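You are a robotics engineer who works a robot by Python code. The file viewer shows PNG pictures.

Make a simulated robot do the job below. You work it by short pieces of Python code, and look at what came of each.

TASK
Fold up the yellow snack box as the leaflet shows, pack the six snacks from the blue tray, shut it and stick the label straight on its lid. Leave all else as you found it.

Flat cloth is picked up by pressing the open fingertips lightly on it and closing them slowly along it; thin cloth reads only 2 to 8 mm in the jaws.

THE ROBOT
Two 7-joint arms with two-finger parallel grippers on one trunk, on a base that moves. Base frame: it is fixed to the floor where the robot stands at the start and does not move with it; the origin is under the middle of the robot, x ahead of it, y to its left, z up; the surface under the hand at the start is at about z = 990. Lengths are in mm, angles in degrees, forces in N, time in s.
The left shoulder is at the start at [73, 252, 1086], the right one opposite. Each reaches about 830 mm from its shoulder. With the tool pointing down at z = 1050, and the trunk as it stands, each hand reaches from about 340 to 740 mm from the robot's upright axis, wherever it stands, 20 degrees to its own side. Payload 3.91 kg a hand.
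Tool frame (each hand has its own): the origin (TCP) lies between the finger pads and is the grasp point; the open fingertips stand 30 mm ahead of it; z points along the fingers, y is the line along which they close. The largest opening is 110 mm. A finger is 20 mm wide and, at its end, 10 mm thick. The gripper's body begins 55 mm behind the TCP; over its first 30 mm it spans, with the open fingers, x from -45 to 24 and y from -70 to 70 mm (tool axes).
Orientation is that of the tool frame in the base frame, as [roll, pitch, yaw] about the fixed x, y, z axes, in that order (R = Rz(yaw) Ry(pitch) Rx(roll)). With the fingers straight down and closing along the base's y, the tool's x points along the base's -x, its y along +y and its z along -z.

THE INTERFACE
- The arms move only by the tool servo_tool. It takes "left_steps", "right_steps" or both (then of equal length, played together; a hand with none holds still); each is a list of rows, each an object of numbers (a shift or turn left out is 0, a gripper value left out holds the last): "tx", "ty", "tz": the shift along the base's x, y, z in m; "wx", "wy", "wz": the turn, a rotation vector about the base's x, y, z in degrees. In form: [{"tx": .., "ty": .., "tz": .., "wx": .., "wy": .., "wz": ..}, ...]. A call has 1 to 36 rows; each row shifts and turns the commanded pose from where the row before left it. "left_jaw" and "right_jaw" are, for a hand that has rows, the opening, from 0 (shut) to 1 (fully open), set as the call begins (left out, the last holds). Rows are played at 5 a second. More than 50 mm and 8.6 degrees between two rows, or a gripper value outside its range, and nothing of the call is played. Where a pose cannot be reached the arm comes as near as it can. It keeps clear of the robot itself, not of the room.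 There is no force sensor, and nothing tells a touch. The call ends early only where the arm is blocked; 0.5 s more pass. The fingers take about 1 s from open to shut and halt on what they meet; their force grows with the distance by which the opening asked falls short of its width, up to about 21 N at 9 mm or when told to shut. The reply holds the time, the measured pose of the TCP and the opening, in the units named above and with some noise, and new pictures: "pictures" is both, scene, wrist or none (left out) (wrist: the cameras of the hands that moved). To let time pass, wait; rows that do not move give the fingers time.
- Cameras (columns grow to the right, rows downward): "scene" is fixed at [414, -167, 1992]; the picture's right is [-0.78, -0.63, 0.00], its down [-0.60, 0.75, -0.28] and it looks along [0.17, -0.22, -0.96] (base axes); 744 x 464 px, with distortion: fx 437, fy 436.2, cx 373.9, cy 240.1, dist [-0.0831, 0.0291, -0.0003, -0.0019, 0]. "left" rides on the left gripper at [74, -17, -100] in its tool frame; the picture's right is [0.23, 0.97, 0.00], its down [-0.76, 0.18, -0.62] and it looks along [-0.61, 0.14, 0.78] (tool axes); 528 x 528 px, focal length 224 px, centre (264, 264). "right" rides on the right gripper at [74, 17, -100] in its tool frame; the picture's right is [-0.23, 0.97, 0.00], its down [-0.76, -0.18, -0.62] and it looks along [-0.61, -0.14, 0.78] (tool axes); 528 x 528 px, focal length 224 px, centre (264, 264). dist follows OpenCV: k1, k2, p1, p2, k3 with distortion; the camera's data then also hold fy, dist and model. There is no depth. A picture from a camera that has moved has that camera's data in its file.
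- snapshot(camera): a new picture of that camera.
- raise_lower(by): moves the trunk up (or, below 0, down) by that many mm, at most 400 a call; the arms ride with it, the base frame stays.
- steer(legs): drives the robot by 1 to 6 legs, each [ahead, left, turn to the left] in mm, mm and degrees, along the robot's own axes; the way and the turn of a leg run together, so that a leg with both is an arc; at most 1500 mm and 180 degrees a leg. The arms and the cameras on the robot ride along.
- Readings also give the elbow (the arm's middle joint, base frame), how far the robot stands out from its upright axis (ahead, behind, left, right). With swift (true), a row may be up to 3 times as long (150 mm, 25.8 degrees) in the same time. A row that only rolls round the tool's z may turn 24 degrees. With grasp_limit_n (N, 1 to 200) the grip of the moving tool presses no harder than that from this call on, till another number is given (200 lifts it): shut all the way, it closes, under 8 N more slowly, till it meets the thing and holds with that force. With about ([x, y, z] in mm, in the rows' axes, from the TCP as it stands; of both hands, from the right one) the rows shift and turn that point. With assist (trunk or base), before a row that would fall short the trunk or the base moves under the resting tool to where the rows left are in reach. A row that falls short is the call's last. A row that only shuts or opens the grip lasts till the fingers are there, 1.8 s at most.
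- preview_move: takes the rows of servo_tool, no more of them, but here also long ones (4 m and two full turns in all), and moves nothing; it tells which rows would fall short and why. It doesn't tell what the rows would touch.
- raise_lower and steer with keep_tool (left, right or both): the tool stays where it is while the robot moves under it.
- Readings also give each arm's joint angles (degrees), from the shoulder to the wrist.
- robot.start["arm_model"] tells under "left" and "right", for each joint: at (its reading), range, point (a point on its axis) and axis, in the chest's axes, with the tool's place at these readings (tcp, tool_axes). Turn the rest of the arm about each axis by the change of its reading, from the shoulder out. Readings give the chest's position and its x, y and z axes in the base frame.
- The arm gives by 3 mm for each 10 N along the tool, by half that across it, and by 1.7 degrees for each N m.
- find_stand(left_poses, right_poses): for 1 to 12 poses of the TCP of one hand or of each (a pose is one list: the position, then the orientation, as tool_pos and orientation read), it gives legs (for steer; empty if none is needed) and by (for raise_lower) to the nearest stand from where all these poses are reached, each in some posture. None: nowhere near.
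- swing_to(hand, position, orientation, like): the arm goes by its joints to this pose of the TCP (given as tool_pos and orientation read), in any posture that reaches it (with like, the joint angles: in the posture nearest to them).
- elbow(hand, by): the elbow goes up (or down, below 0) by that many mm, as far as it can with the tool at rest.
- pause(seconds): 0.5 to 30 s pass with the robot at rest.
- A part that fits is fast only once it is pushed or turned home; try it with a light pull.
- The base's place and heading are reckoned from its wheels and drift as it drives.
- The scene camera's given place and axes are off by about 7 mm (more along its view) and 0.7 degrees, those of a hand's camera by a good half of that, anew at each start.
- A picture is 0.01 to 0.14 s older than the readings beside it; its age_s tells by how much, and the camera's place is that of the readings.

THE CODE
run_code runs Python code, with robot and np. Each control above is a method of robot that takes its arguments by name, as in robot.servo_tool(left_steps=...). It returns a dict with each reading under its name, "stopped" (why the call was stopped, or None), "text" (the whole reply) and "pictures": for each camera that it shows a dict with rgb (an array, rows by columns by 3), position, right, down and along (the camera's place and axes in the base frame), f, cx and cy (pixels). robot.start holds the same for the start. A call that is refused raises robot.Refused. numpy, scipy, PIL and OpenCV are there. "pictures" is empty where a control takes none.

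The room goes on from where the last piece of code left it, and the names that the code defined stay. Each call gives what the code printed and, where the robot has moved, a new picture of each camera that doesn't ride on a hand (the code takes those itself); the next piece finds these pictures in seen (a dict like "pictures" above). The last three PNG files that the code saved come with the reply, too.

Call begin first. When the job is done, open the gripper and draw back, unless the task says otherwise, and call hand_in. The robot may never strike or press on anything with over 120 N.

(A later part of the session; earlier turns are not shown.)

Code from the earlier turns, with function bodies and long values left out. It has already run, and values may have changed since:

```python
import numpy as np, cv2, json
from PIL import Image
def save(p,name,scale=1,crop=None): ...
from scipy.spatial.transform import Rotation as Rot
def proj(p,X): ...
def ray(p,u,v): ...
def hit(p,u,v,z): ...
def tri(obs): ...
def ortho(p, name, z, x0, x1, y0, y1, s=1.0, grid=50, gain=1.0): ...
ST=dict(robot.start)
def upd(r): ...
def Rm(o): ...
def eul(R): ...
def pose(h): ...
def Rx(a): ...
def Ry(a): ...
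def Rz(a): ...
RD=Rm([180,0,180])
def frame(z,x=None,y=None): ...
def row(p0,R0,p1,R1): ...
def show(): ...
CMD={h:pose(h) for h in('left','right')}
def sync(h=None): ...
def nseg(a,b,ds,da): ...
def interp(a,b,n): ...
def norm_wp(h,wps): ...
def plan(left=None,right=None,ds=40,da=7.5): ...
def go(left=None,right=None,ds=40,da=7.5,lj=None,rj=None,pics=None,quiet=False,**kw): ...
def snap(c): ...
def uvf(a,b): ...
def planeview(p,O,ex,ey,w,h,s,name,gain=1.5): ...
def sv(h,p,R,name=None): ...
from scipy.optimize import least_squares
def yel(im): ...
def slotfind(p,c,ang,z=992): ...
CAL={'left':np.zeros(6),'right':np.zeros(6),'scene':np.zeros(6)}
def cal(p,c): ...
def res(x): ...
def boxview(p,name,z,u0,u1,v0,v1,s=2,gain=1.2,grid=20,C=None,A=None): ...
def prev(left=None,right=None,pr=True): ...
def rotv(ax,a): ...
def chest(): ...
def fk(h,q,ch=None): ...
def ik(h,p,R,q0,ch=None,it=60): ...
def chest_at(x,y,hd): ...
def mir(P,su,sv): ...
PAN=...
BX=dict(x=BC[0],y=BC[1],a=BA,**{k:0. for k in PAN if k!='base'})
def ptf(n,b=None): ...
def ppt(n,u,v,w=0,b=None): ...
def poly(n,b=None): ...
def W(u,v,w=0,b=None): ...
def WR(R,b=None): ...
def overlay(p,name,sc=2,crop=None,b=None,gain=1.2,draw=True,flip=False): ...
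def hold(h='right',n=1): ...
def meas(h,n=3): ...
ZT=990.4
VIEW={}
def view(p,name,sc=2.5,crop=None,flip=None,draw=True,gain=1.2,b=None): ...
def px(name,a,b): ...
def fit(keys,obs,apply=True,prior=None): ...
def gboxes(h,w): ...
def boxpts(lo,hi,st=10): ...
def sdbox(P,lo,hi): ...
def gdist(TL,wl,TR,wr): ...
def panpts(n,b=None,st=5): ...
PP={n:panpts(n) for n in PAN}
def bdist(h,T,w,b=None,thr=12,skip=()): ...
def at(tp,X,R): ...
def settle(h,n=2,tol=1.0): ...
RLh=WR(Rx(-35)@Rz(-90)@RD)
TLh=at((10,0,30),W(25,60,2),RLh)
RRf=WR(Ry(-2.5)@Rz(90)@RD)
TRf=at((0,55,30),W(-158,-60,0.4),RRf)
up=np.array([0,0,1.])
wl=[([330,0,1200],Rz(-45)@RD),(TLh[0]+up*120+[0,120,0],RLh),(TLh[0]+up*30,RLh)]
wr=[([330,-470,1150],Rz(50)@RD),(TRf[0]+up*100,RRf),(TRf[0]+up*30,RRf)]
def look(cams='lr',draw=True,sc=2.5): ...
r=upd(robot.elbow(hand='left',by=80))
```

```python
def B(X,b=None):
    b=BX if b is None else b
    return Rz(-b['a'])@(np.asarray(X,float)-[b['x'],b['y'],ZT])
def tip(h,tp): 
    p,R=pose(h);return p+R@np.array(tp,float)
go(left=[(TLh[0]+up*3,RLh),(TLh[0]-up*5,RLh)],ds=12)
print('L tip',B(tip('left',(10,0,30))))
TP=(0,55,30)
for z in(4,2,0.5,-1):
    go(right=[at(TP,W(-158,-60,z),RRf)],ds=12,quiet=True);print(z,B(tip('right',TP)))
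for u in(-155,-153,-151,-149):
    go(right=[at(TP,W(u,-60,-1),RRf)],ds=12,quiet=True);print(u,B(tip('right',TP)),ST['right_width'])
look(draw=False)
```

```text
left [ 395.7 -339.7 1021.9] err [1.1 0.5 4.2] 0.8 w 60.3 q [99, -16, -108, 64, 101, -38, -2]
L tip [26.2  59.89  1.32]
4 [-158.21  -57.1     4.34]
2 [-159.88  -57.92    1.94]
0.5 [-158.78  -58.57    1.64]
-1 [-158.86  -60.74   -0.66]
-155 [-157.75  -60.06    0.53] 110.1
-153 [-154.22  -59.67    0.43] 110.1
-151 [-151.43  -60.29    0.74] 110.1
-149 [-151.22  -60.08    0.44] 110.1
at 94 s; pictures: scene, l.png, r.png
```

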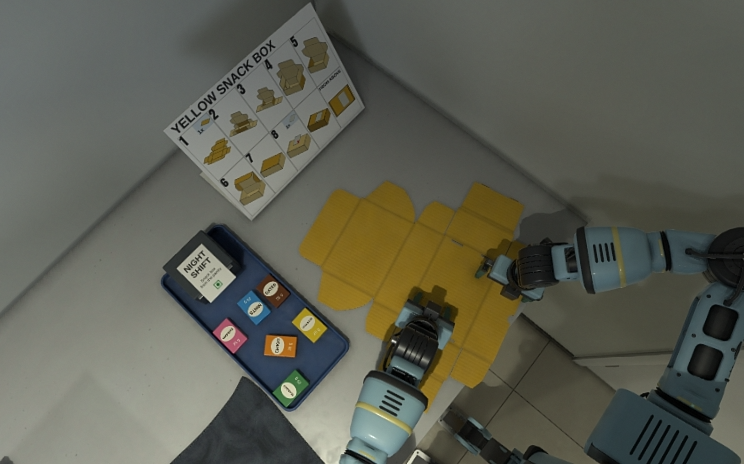

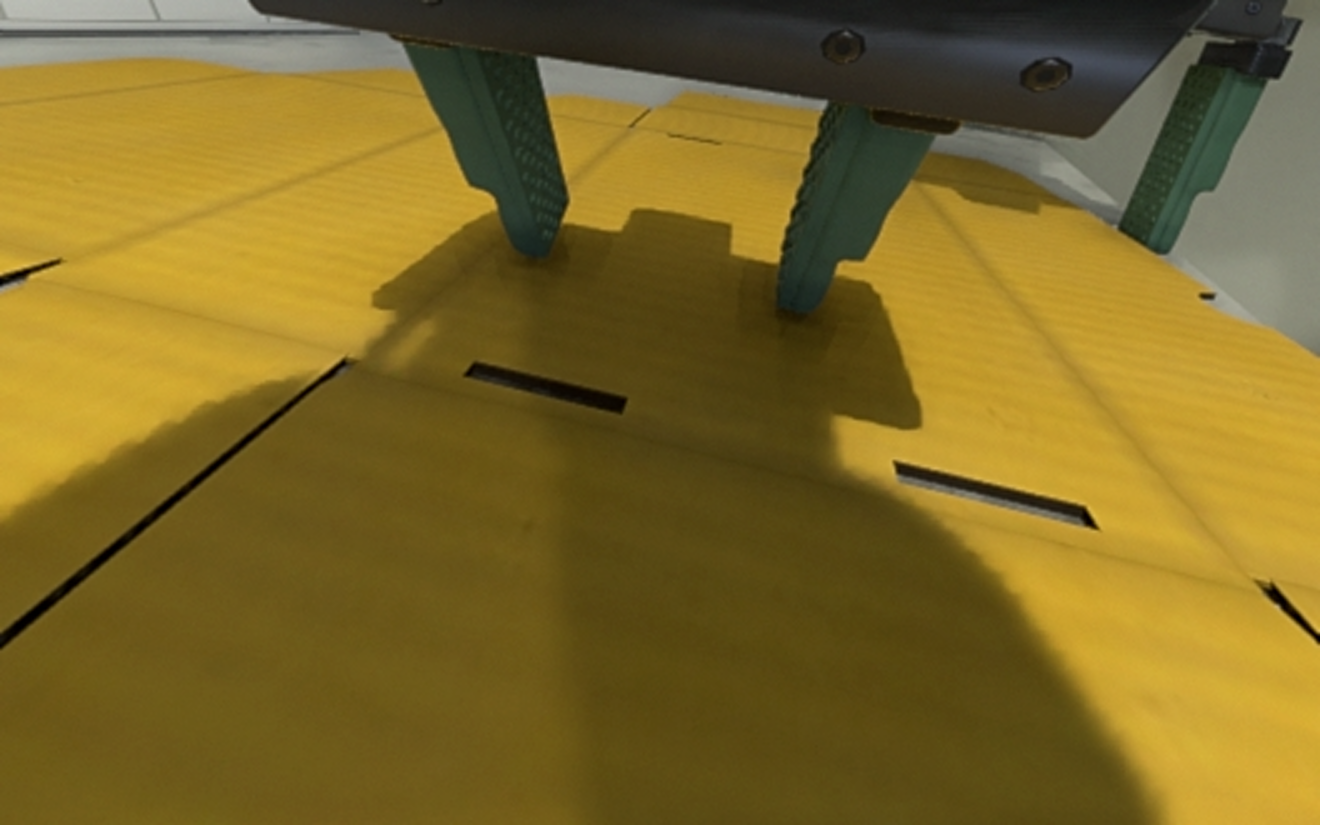

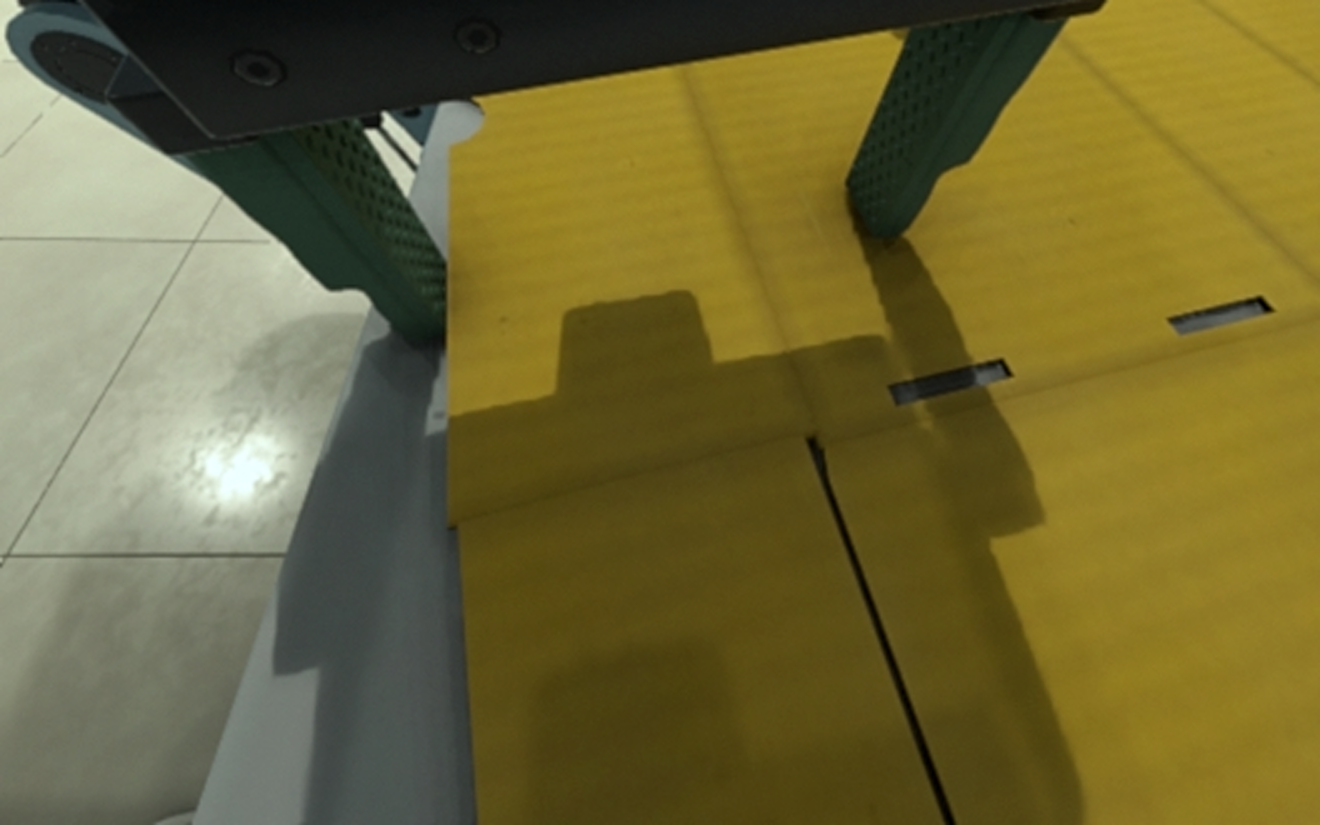

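```python
def arcF(th,r): return W(-74.5-r*np.cos(np.radians(th)),-60,r*np.sin(np.radians(th)))
go(right=[at(TP,arcF(t,74.0),RRf) for t in (0.5,4,8,13,19,25,30)],ds=12)
print(B(tip('right',TP)))
look(draw=False)
```

```text
right [ 305.9 -485.6 1061.8] err [-3.2  1.   2. ] 0.3 w 110.1 q [-14, 114, 8, 123, 100, -63, -63]
[-141.44  -58.69   38.84]
at 96 s; pictures: scene, l.png, r.png
```

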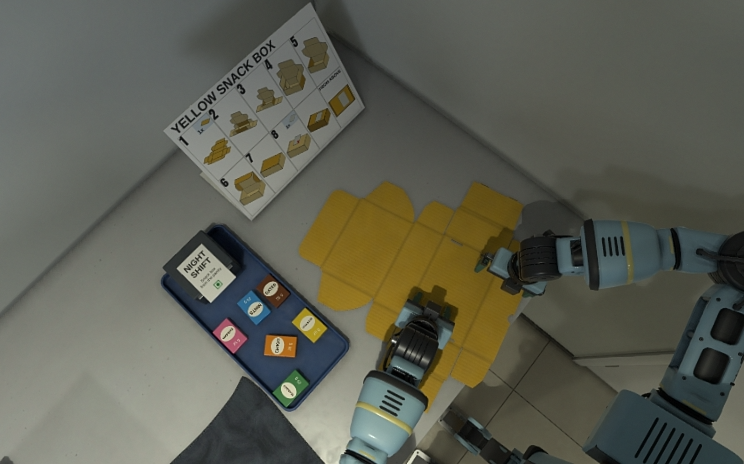

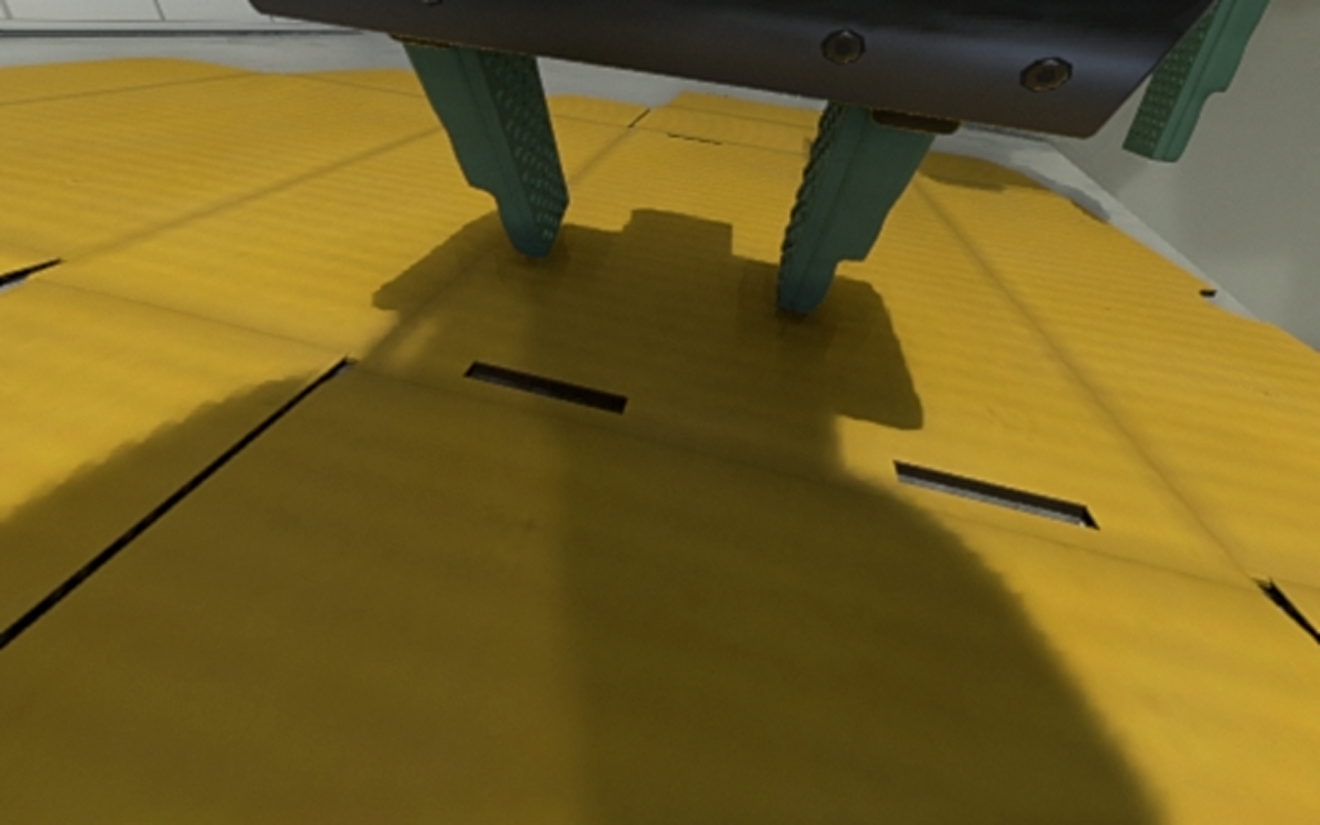

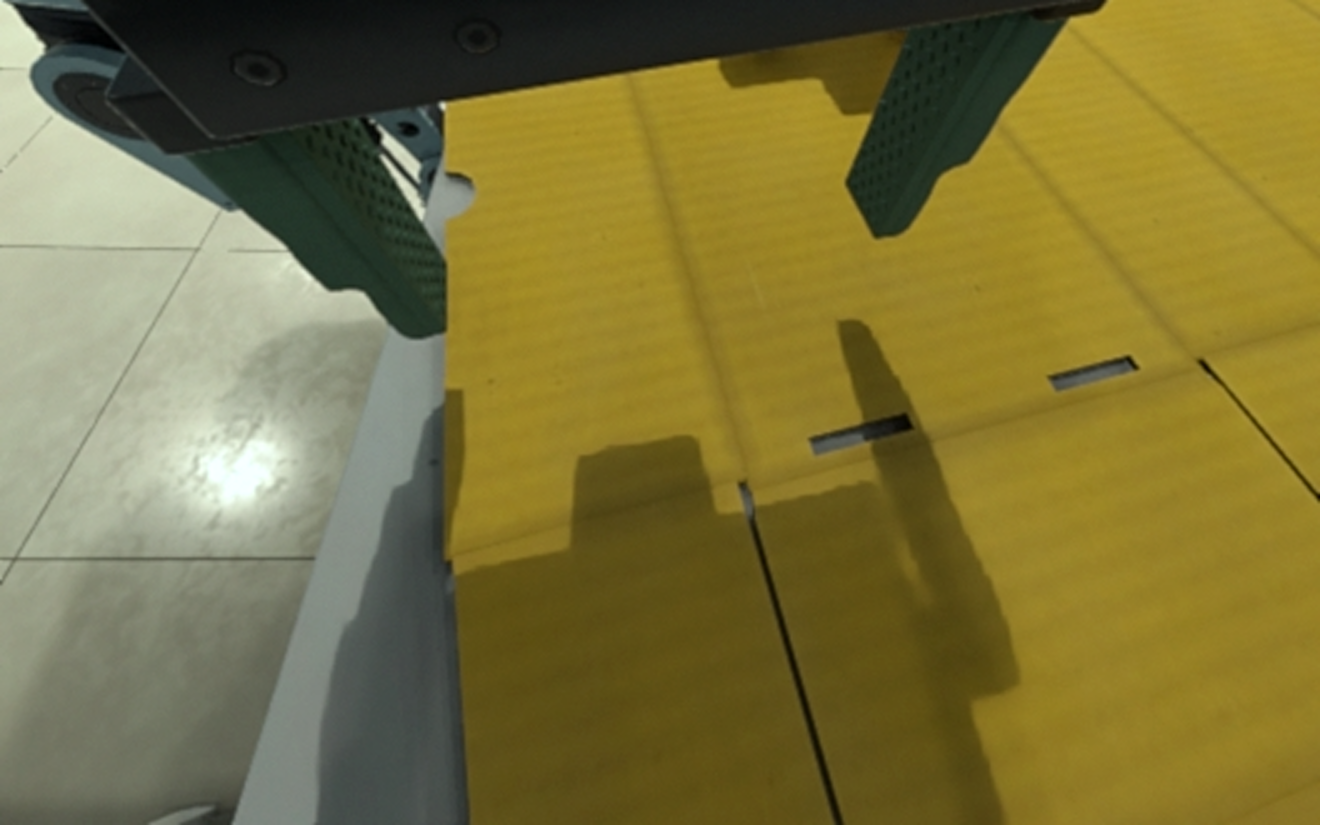

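```python
def cropat(p,X,r=40,sc=4):
    u,v=proj(p,X);u=int(u);v=int(v)
    im=cv2.copyMakeBorder(np.ascontiguousarray(p['rgb']),200,200,200,200,cv2.BORDER_CONSTANT)[v+200-r:v+200+r,u+200-r:u+200+r]
    return cv2.resize(im,None,fx=sc,fy=sc,interpolation=cv2.INTER_CUBIC)[::-1,::-1]
def strip(ims,name,n=4):
    ims=list(ims)
    while len(ims)%n: ims.append(np.zeros_like(ims[0]))
    Image.fromarray(np.vstack([np.hstack(ims[i:i+n]) for i in range(0,len(ims),n)])).save(name)
go(right=[at(TP,W(-160,-60,20),RRf),at(TP,W(-159,-60,3),RRf),at(TP,W(-157,-60,-1),RRf)],ds=12)
ims=[]
for u,z in((-152,-1),(-148,-1),(-146,-0.5),(-146,2),(-146,5),(-145.5,9),(-145,14),(-144,20)):
    go(right=[at(TP,W(u,-60,z),RRf)],ds=12,quiet=True);print(u,z,B(tip('right',TP)),ST['right_width'])
    ims.append(cropat(snap('left'),W(-152,-60,10),45))
strip(ims,'st.png')
```

```text
right [ 288.2 -489.8 1022.2] err [-2.8 -0.   0.4] 0.5 w 110.1 q [-16, 110, 4, 126, 93, -60, -60]
-152 -1 [-154.18  -59.99    0.02] 110.1
-148 -1 [-150.78  -58.45   -0.38] 110.1
-146 -0.5 [-150.44  -58.53   -0.38] 110.1
-146 2 [-148.53  -60.78    1.62] 110.1
-146 5 [-147.99  -60.83    5.63] 110.1
-145.5 9 [-148.82  -59.26    7.63] 110.1
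-145 14 [-148.21  -59.59   14.04] 110.1
-144 20 [-147.98  -59.1    17.83] 110.1
at 101 s; pictures: scene, st.png
```

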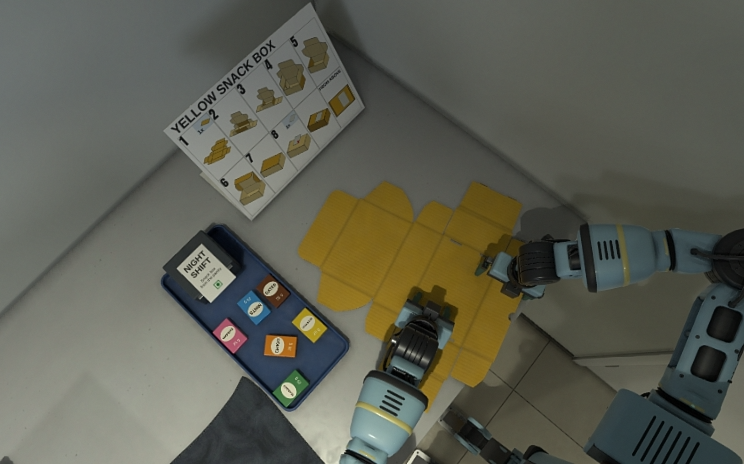

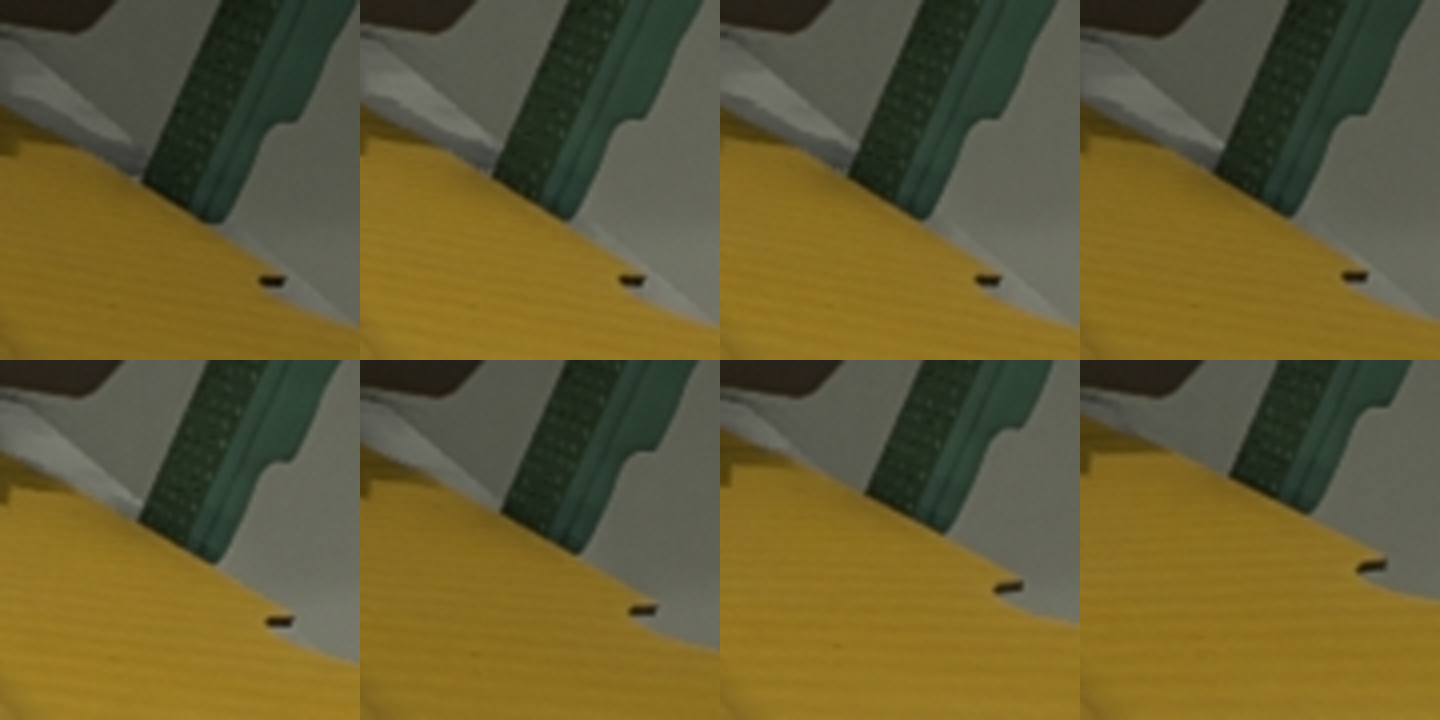

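```python
go(right=[at(TP,arcF(t,71.0),RRf) for t in (22,28,34,40,46)],ds=12)
print(B(tip('right',TP)))
ims=[cropat(snap('left'),W(-120,-60,40),90,2)]
go(right=[at(TP,W(-112,-60,50),RRf),at(TP,W(-100,-60,52),RRf)],ds=8)
ims.append(cropat(snap('left'),W(-120,-60,40),90,2))
go(right=[at(TP,W(-76,-60,52),RRf)],ds=8)
ims.append(cropat(snap('left'),W(-120,-60,40),90,2))
strip(ims,'st.png',3)
BX['F']=90
look()
```

```text
right [ 323.6 -483.2 1074.6] err [-0.   0.8  0.8] 0.4 w 110.1 q [-17, 116, 13, 120, 103, -64, -64]
[-123.65  -59.53   51.74]
right [ 346.1 -479.2 1076.6] err [-1.   0.6  1.8] 0.4 w 110.1 q [-23, 120, 17, 116, 106, -62, -66]
right [ 369.9 -473.3 1076.4] err [-0.8  2.2  1.6] 0.4 w 110.1 q [-28, 123, 21, 112, 109, -61, -67]
at 105 s; pictures: scene, st.png, l.png, r.png
```

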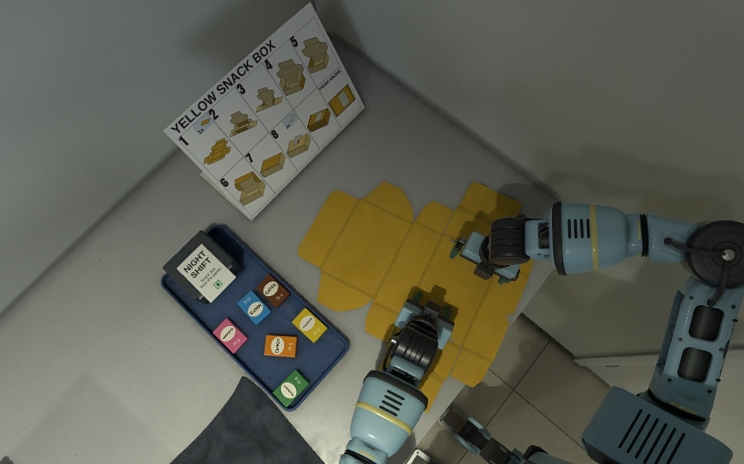

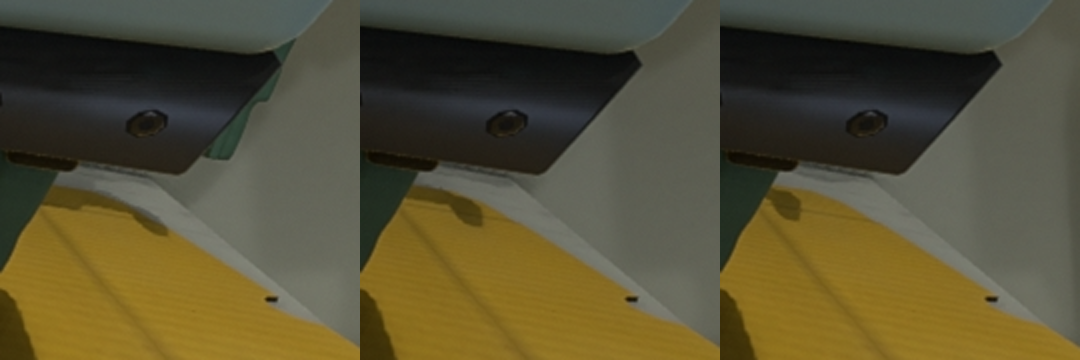

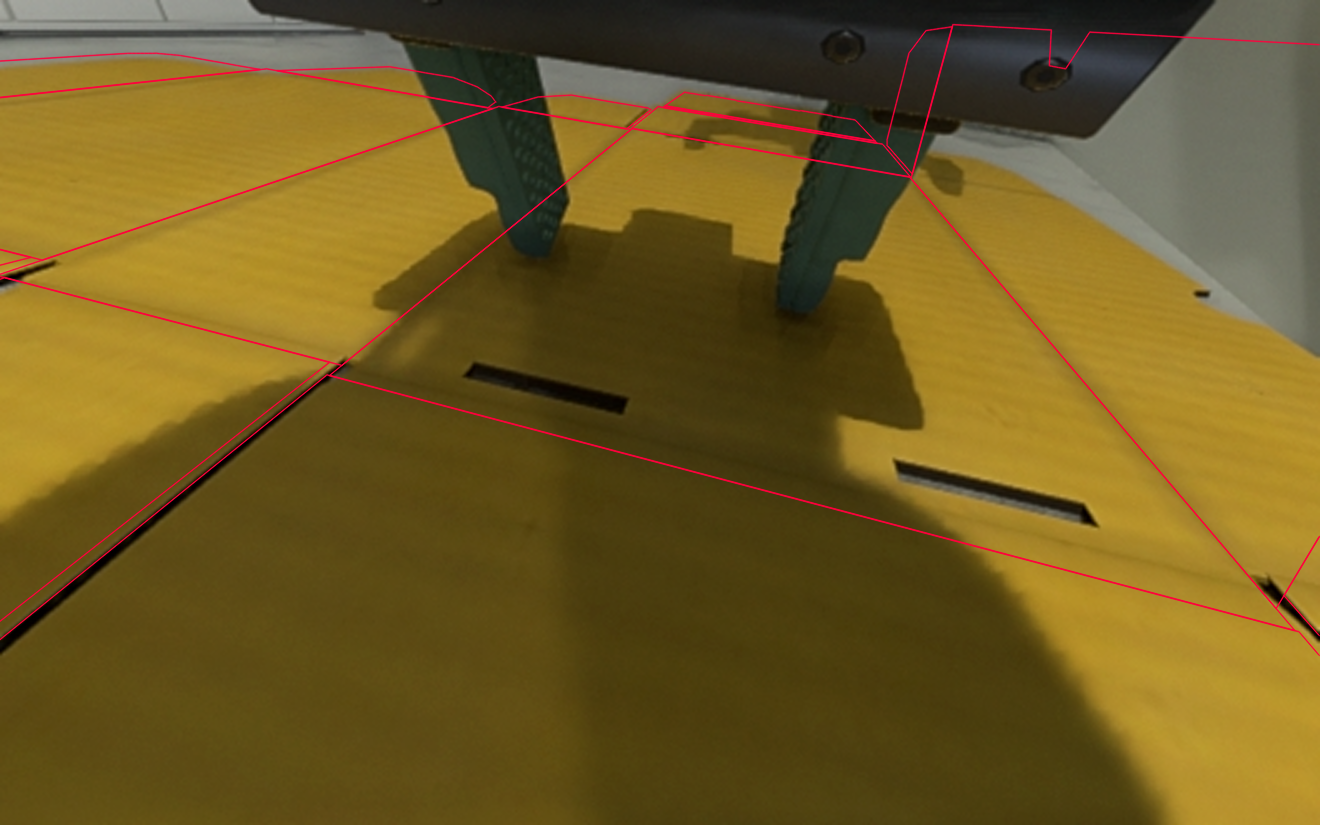

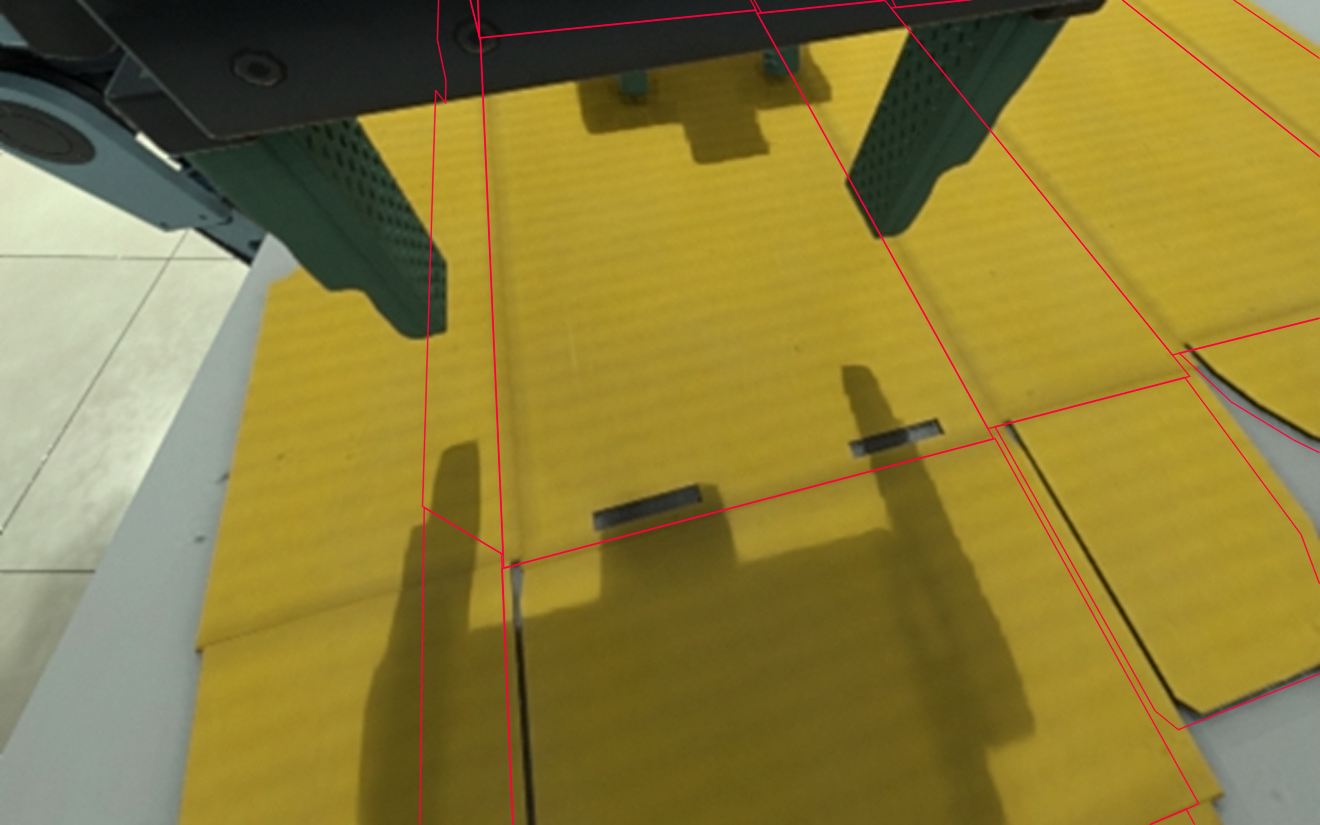

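```python
BX['F']=0
fit(['x','y','a'],[('r','base',(-39.5,-107,1),(648,507)),('r','base',(39.5,-107,1),(896,439)),('r','F',(-152,-110,1),(197,650))])
Rr=WR(Rz(90)@RD)
go(right=[at((0,0,30),W(0,-70,30),Rr),at((0,0,30),W(0,-70,-3),Rr)],ds=15)
def rigid(T,c,da,dt):
    M=Rz(da);return (M@(T[0]-c)+c+np.array(dt,float),M@T[1])
c=W(0,0,0)
go(left=[rigid(CMD['left'],c,-12,(-22,20,0))],right=[rigid(CMD['right'],c,-12,(-22,20,0))],ds=6,da=1.5)
go(right=[(CMD['right'][0]+up*70,None)],ds=25)
BX.update(x=BX['x']-22,y=BX['y']+20,a=BX['a']-12)
look('lr')
```

```text
{'x': 385.3, 'y': -412.3, 'a': 11.2} res [-0.1, -0.2, -0.9, 0.6, 0.7, 0.2]
right [ 398.5 -481.1 1023.5] err [-0.5 -0.1  6.1] 0.2 w 110.1 q [-42, 128, 24, 102, 111, -56, -72]
left [ 388.5 -323.5 1022.3] err [1.1 0.2 4.6] 1.4 w 59.9 q [97, -12, -104, 66, 106, -43, -20]
right [ 363.3 -463.1 1022.1] err [ 0.9 -0.8  4.7] 0.5 w 109.0 q [-35, 128, 19, 112, 107, -53, -53]
right [ 360.3 -462.5 1087.3] err [-2.1 -0.2 -0.1] 0.4 w 110.1 q [-25, 126, 20, 113, 112, -62, -55]
at 110 s; pictures: scene, l.png, r.png
```

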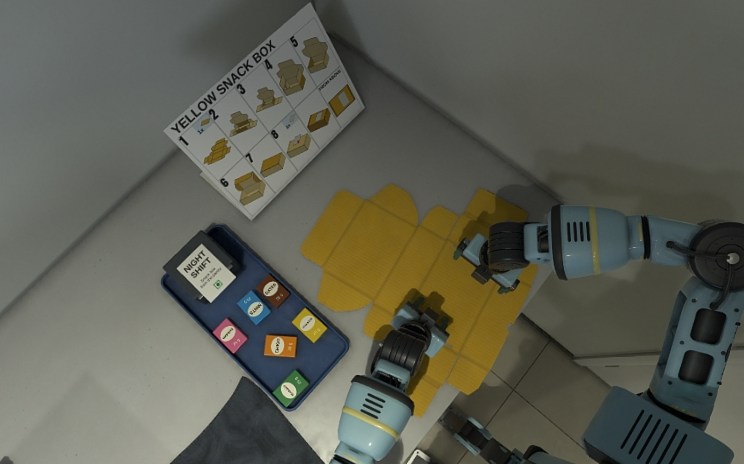

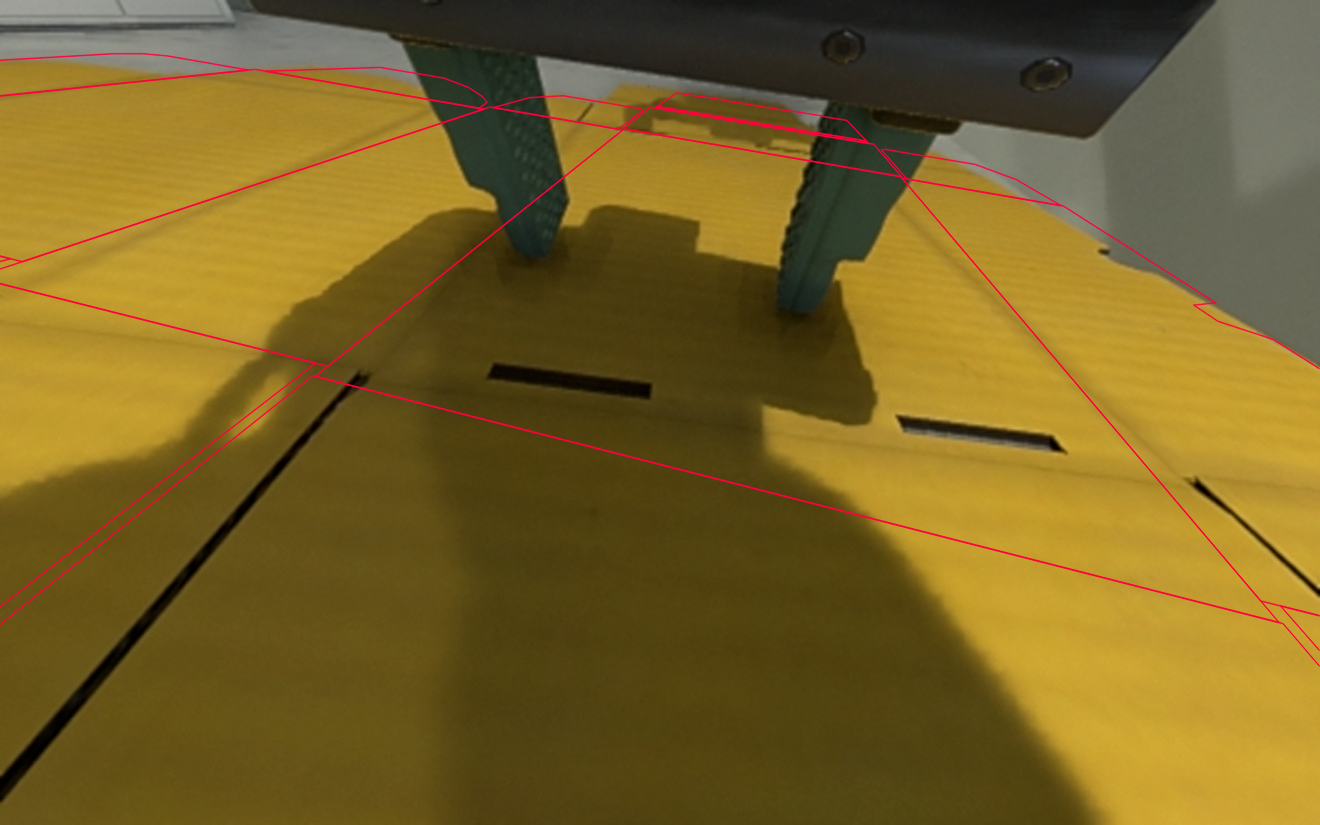

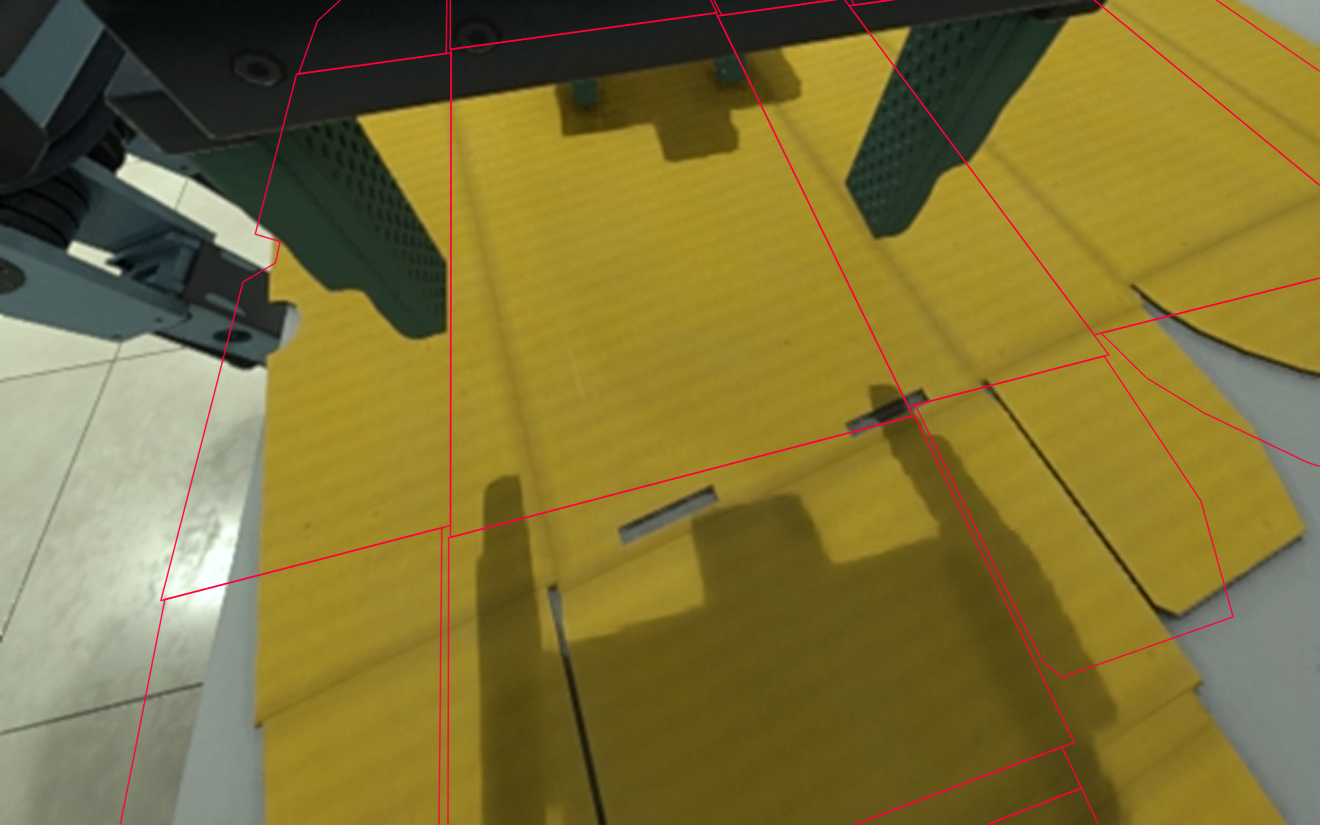

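```python
fit(['x','y','a'],[('r','base',(-39.5,-107,1),(668,515)),('r','base',(39.5,-107,1),(887,413)),('r','F',(-152,-110,1),(256,724))])
pl=VIEW['l'][0]
for q,uv in(((570,381),(39.5,107)),((981,434),(-39.5,107))):
    X=hit(*px('l',*q),ZT+2);print(B(X),uv)
LOBS=[(px('l',570,381),W(39.5,107,2)),(px('l',981,434),W(-39.5,107,2))]
view(pl,'l');view(VIEW['r'][0],'r')
```

```text
{'x': 375.5, 'y': -402.9, 'a': 7.8} res [-0.4, 0.2, -1.1, 0.5, 1.5, 0.0]
[ 36.31 106.47   2.  ] (39.5, 107)
[-41.07 105.75   2.  ] (-39.5, 107)
at 110 s; pictures: l.png, r.png
```

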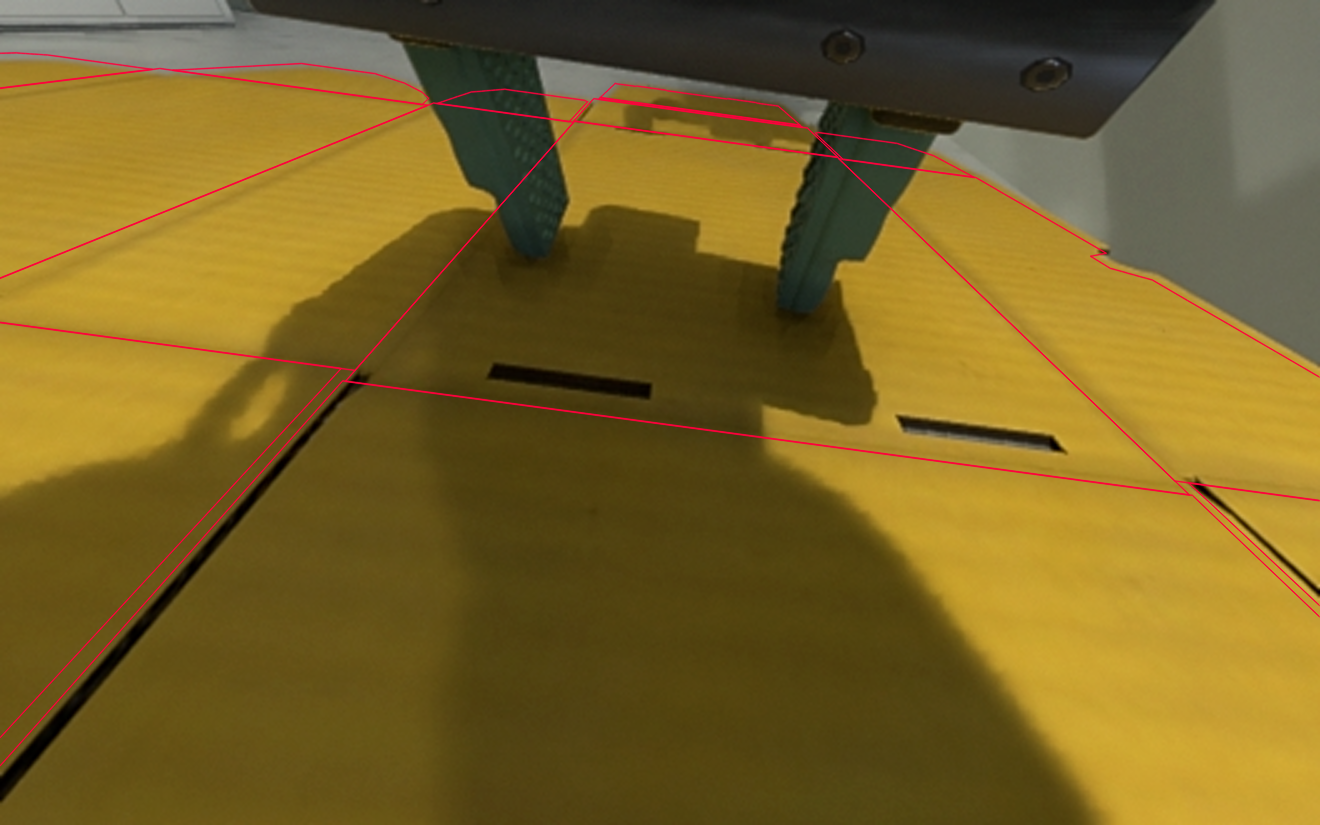

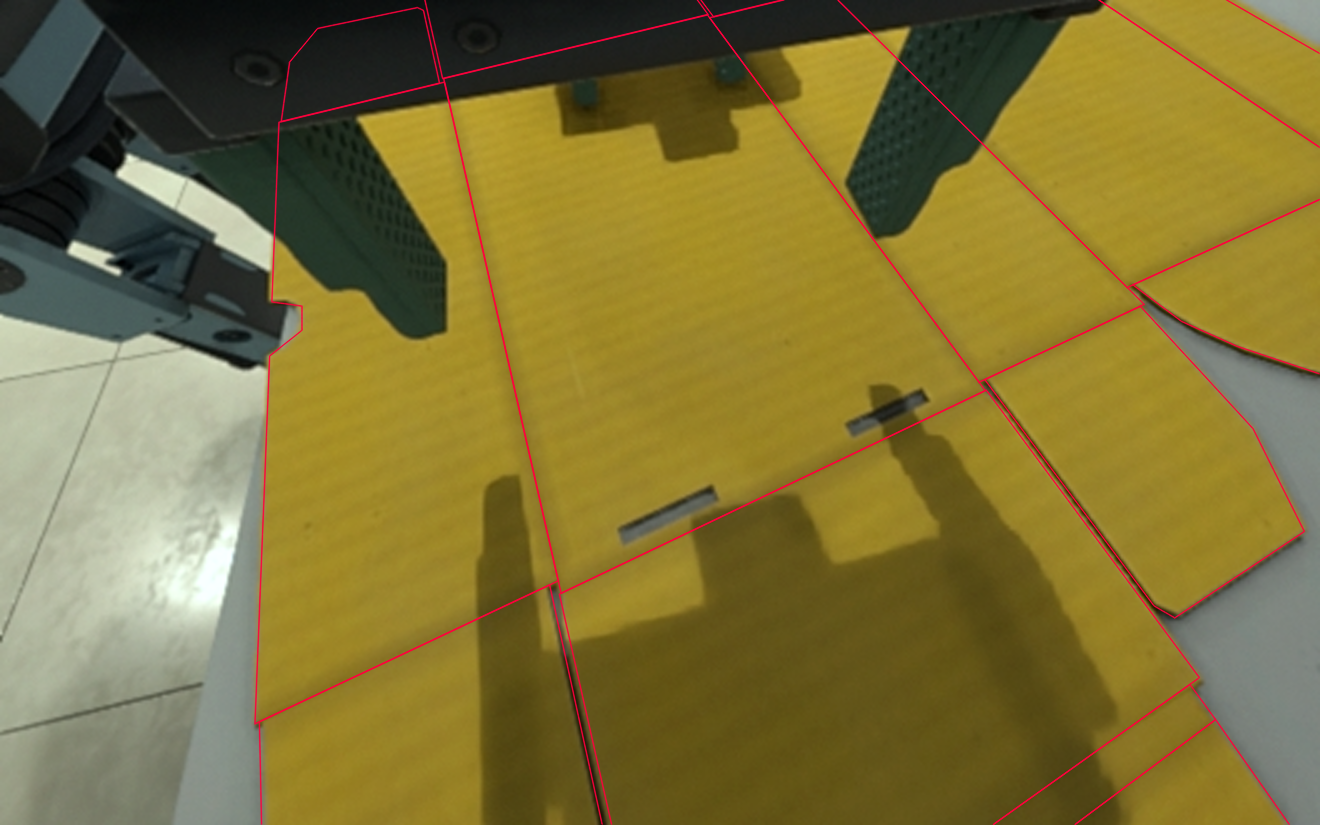

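```python
def lres(x):
    return np.r_[np.concatenate([proj(cal(p,x),X)-[u,v] for (p,u,v),X in LOBS])/1.5,x[:3]/2.5,x[3:]/0.3]
CAL['left']=least_squares(lres,np.zeros(6)).x;print(CAL['left'])
RRh=WR(Rx(15)@Rz(90)@RD)
TRh=at((10,0,30),W(5,-55,2),RRh);print(bdist('right',TRh,90))
RLf=WR(Ry(-12)@Rx(-20)@Rz(-90)@RD);print(RLf)
def arcF(th,r,v=70): return W(-74.5-r*np.cos(np.radians(th)),v,1+r*np.sin(np.radians(th)))
TPc=(0,-55,18)
T0=at(TPc,arcF(0,84),RLf);print(bdist('left',T0,110),gdist(T0,110,TRh,90))
for th,tp,r in((45,TPc,76),(78,(0,-55,30),60),(120,(0,-55,30),60)):
    T=at(tp,arcF(th,r),RLf);print(th,bdist('left',T,110,dict(BX,F=th)),gdist(T,110,TRh,90))
go(right=[(TRh[0]+up*15,RRh),(TRh[0]-up*6,RRh)],rj=90,ds=15)
wl=[(CMD['left'][0]+up*40,None),(T0[0]+up*50,RLf),T0]
if prev(left=wl): go(left=wl,lj=110,ds=25);settle('left');look()
```

```text
[ 2.39  0.74 -2.37  0.01  0.02  0.07]
[(0, 'f+', 'base'), (0, 'f-', 'base'), (2, 'f+', 'table'), (2, 'f-', 'table')]
[[-0.06  0.97  0.24]
 [ 0.94  0.13 -0.31]
 [-0.33  0.21 -0.92]]
[(-15, 'f-', 'table'), (5, 'f-', 'F'), (8, 'f+', 'base'), (9, 'f+', 'table'), (11, 'F-', 'table')] (92.6, 'f+', 'f+')
45 [(-2, 'f-', 'F'), (11, 'F-', 'F')] (84.9, 'f+', 'box')
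78 [(-1, 'f-', 'F'), (6, 'F-', 'F')] (85.0, 'f+', 'box')
120 [(-1, 'f-', 'F')] (91.9, 'box', 'box')
right [ 387.8 -455.6 1024.5] err [ 0.2 -0.7  6.5] 0.2 w 90.4 q [-44, 122, 29, 101, 123, -56, -79]
left hand would fall short: row 2, 3 (row 2: the arm would meet the robot's body; short by 29.0 mm and 5.0 degrees; no clear posture reaches the last pose from here; it does with the base -71.0 mm ahead and -71.0 to the left; it does with the tool turned by [-15.0, -2.0, -3.0] degrees about the base axes; with assist the robot looks for a place from which the rows are in reach)
at 111 s; pictures: scene
```

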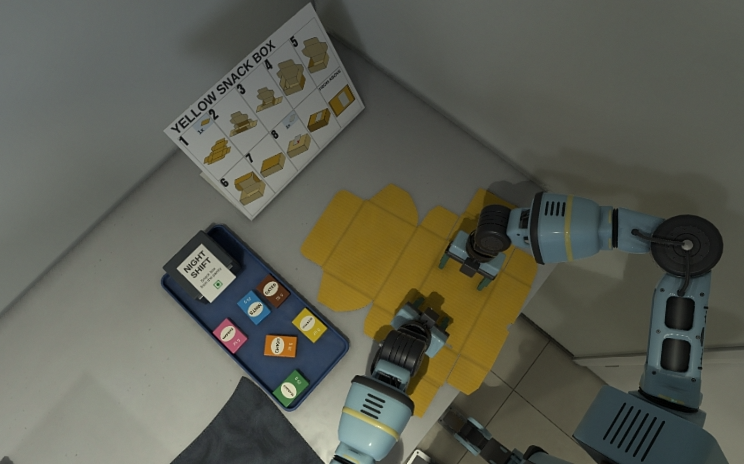

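```python
RLf=WR(Ry(-12)@Rx(-40)@Rz(-90)@RD)
T0=at(TPc,arcF(0,84),RLf);print(bdist('left',T0,110),gdist(T0,110,TRh,90))
for th,tp,r in((45,TPc,76),(78,(0,-55,30),62),(120,(0,-55,30),62)):
    T=at(tp,arcF(th,r),RLf);print(th,bdist('left',T,110,dict(BX,F=th)),gdist(T,110,TRh,90))
wl=[(CMD['left'][0]+up*40,None),(T0[0]+up*50,RLf),T0]
if prev(left=wl): go(left=wl,lj=110,ds=25);settle('left');look()
```

```text
[(-16, 'f-', 'table'), (5, 'F-', 'table'), (5, 'f-', 'F'), (7, 'f+', 'base'), (9, 'f+', 'table'), (10, 'F-', 'F')] (91.4, 'f+', 'f+')
45 [(-2, 'f-', 'F'), (5, 'F-', 'F')] (81.5, 'f+', 'box')
78 [(-1, 'f-', 'F'), (1, 'F-', 'F'), (10, 'F-', 'eFl')] (86.1, 'f+', 'box')
120 [(-2, 'f-', 'F'), (10, 'F-', 'F')] (93.3, 'f+', 'box')
every row is in reach
left [ 258.5 -336.8 1016.4] err [ 0.7 -0.1  0.1] 0.2 w 109.8 q [107, -17, -114, 98, 50, -40, 55]
left settled err [ 2.25 -1.4   0.58] 0.44
at 115 s; pictures: scene, l.png, r.png
```

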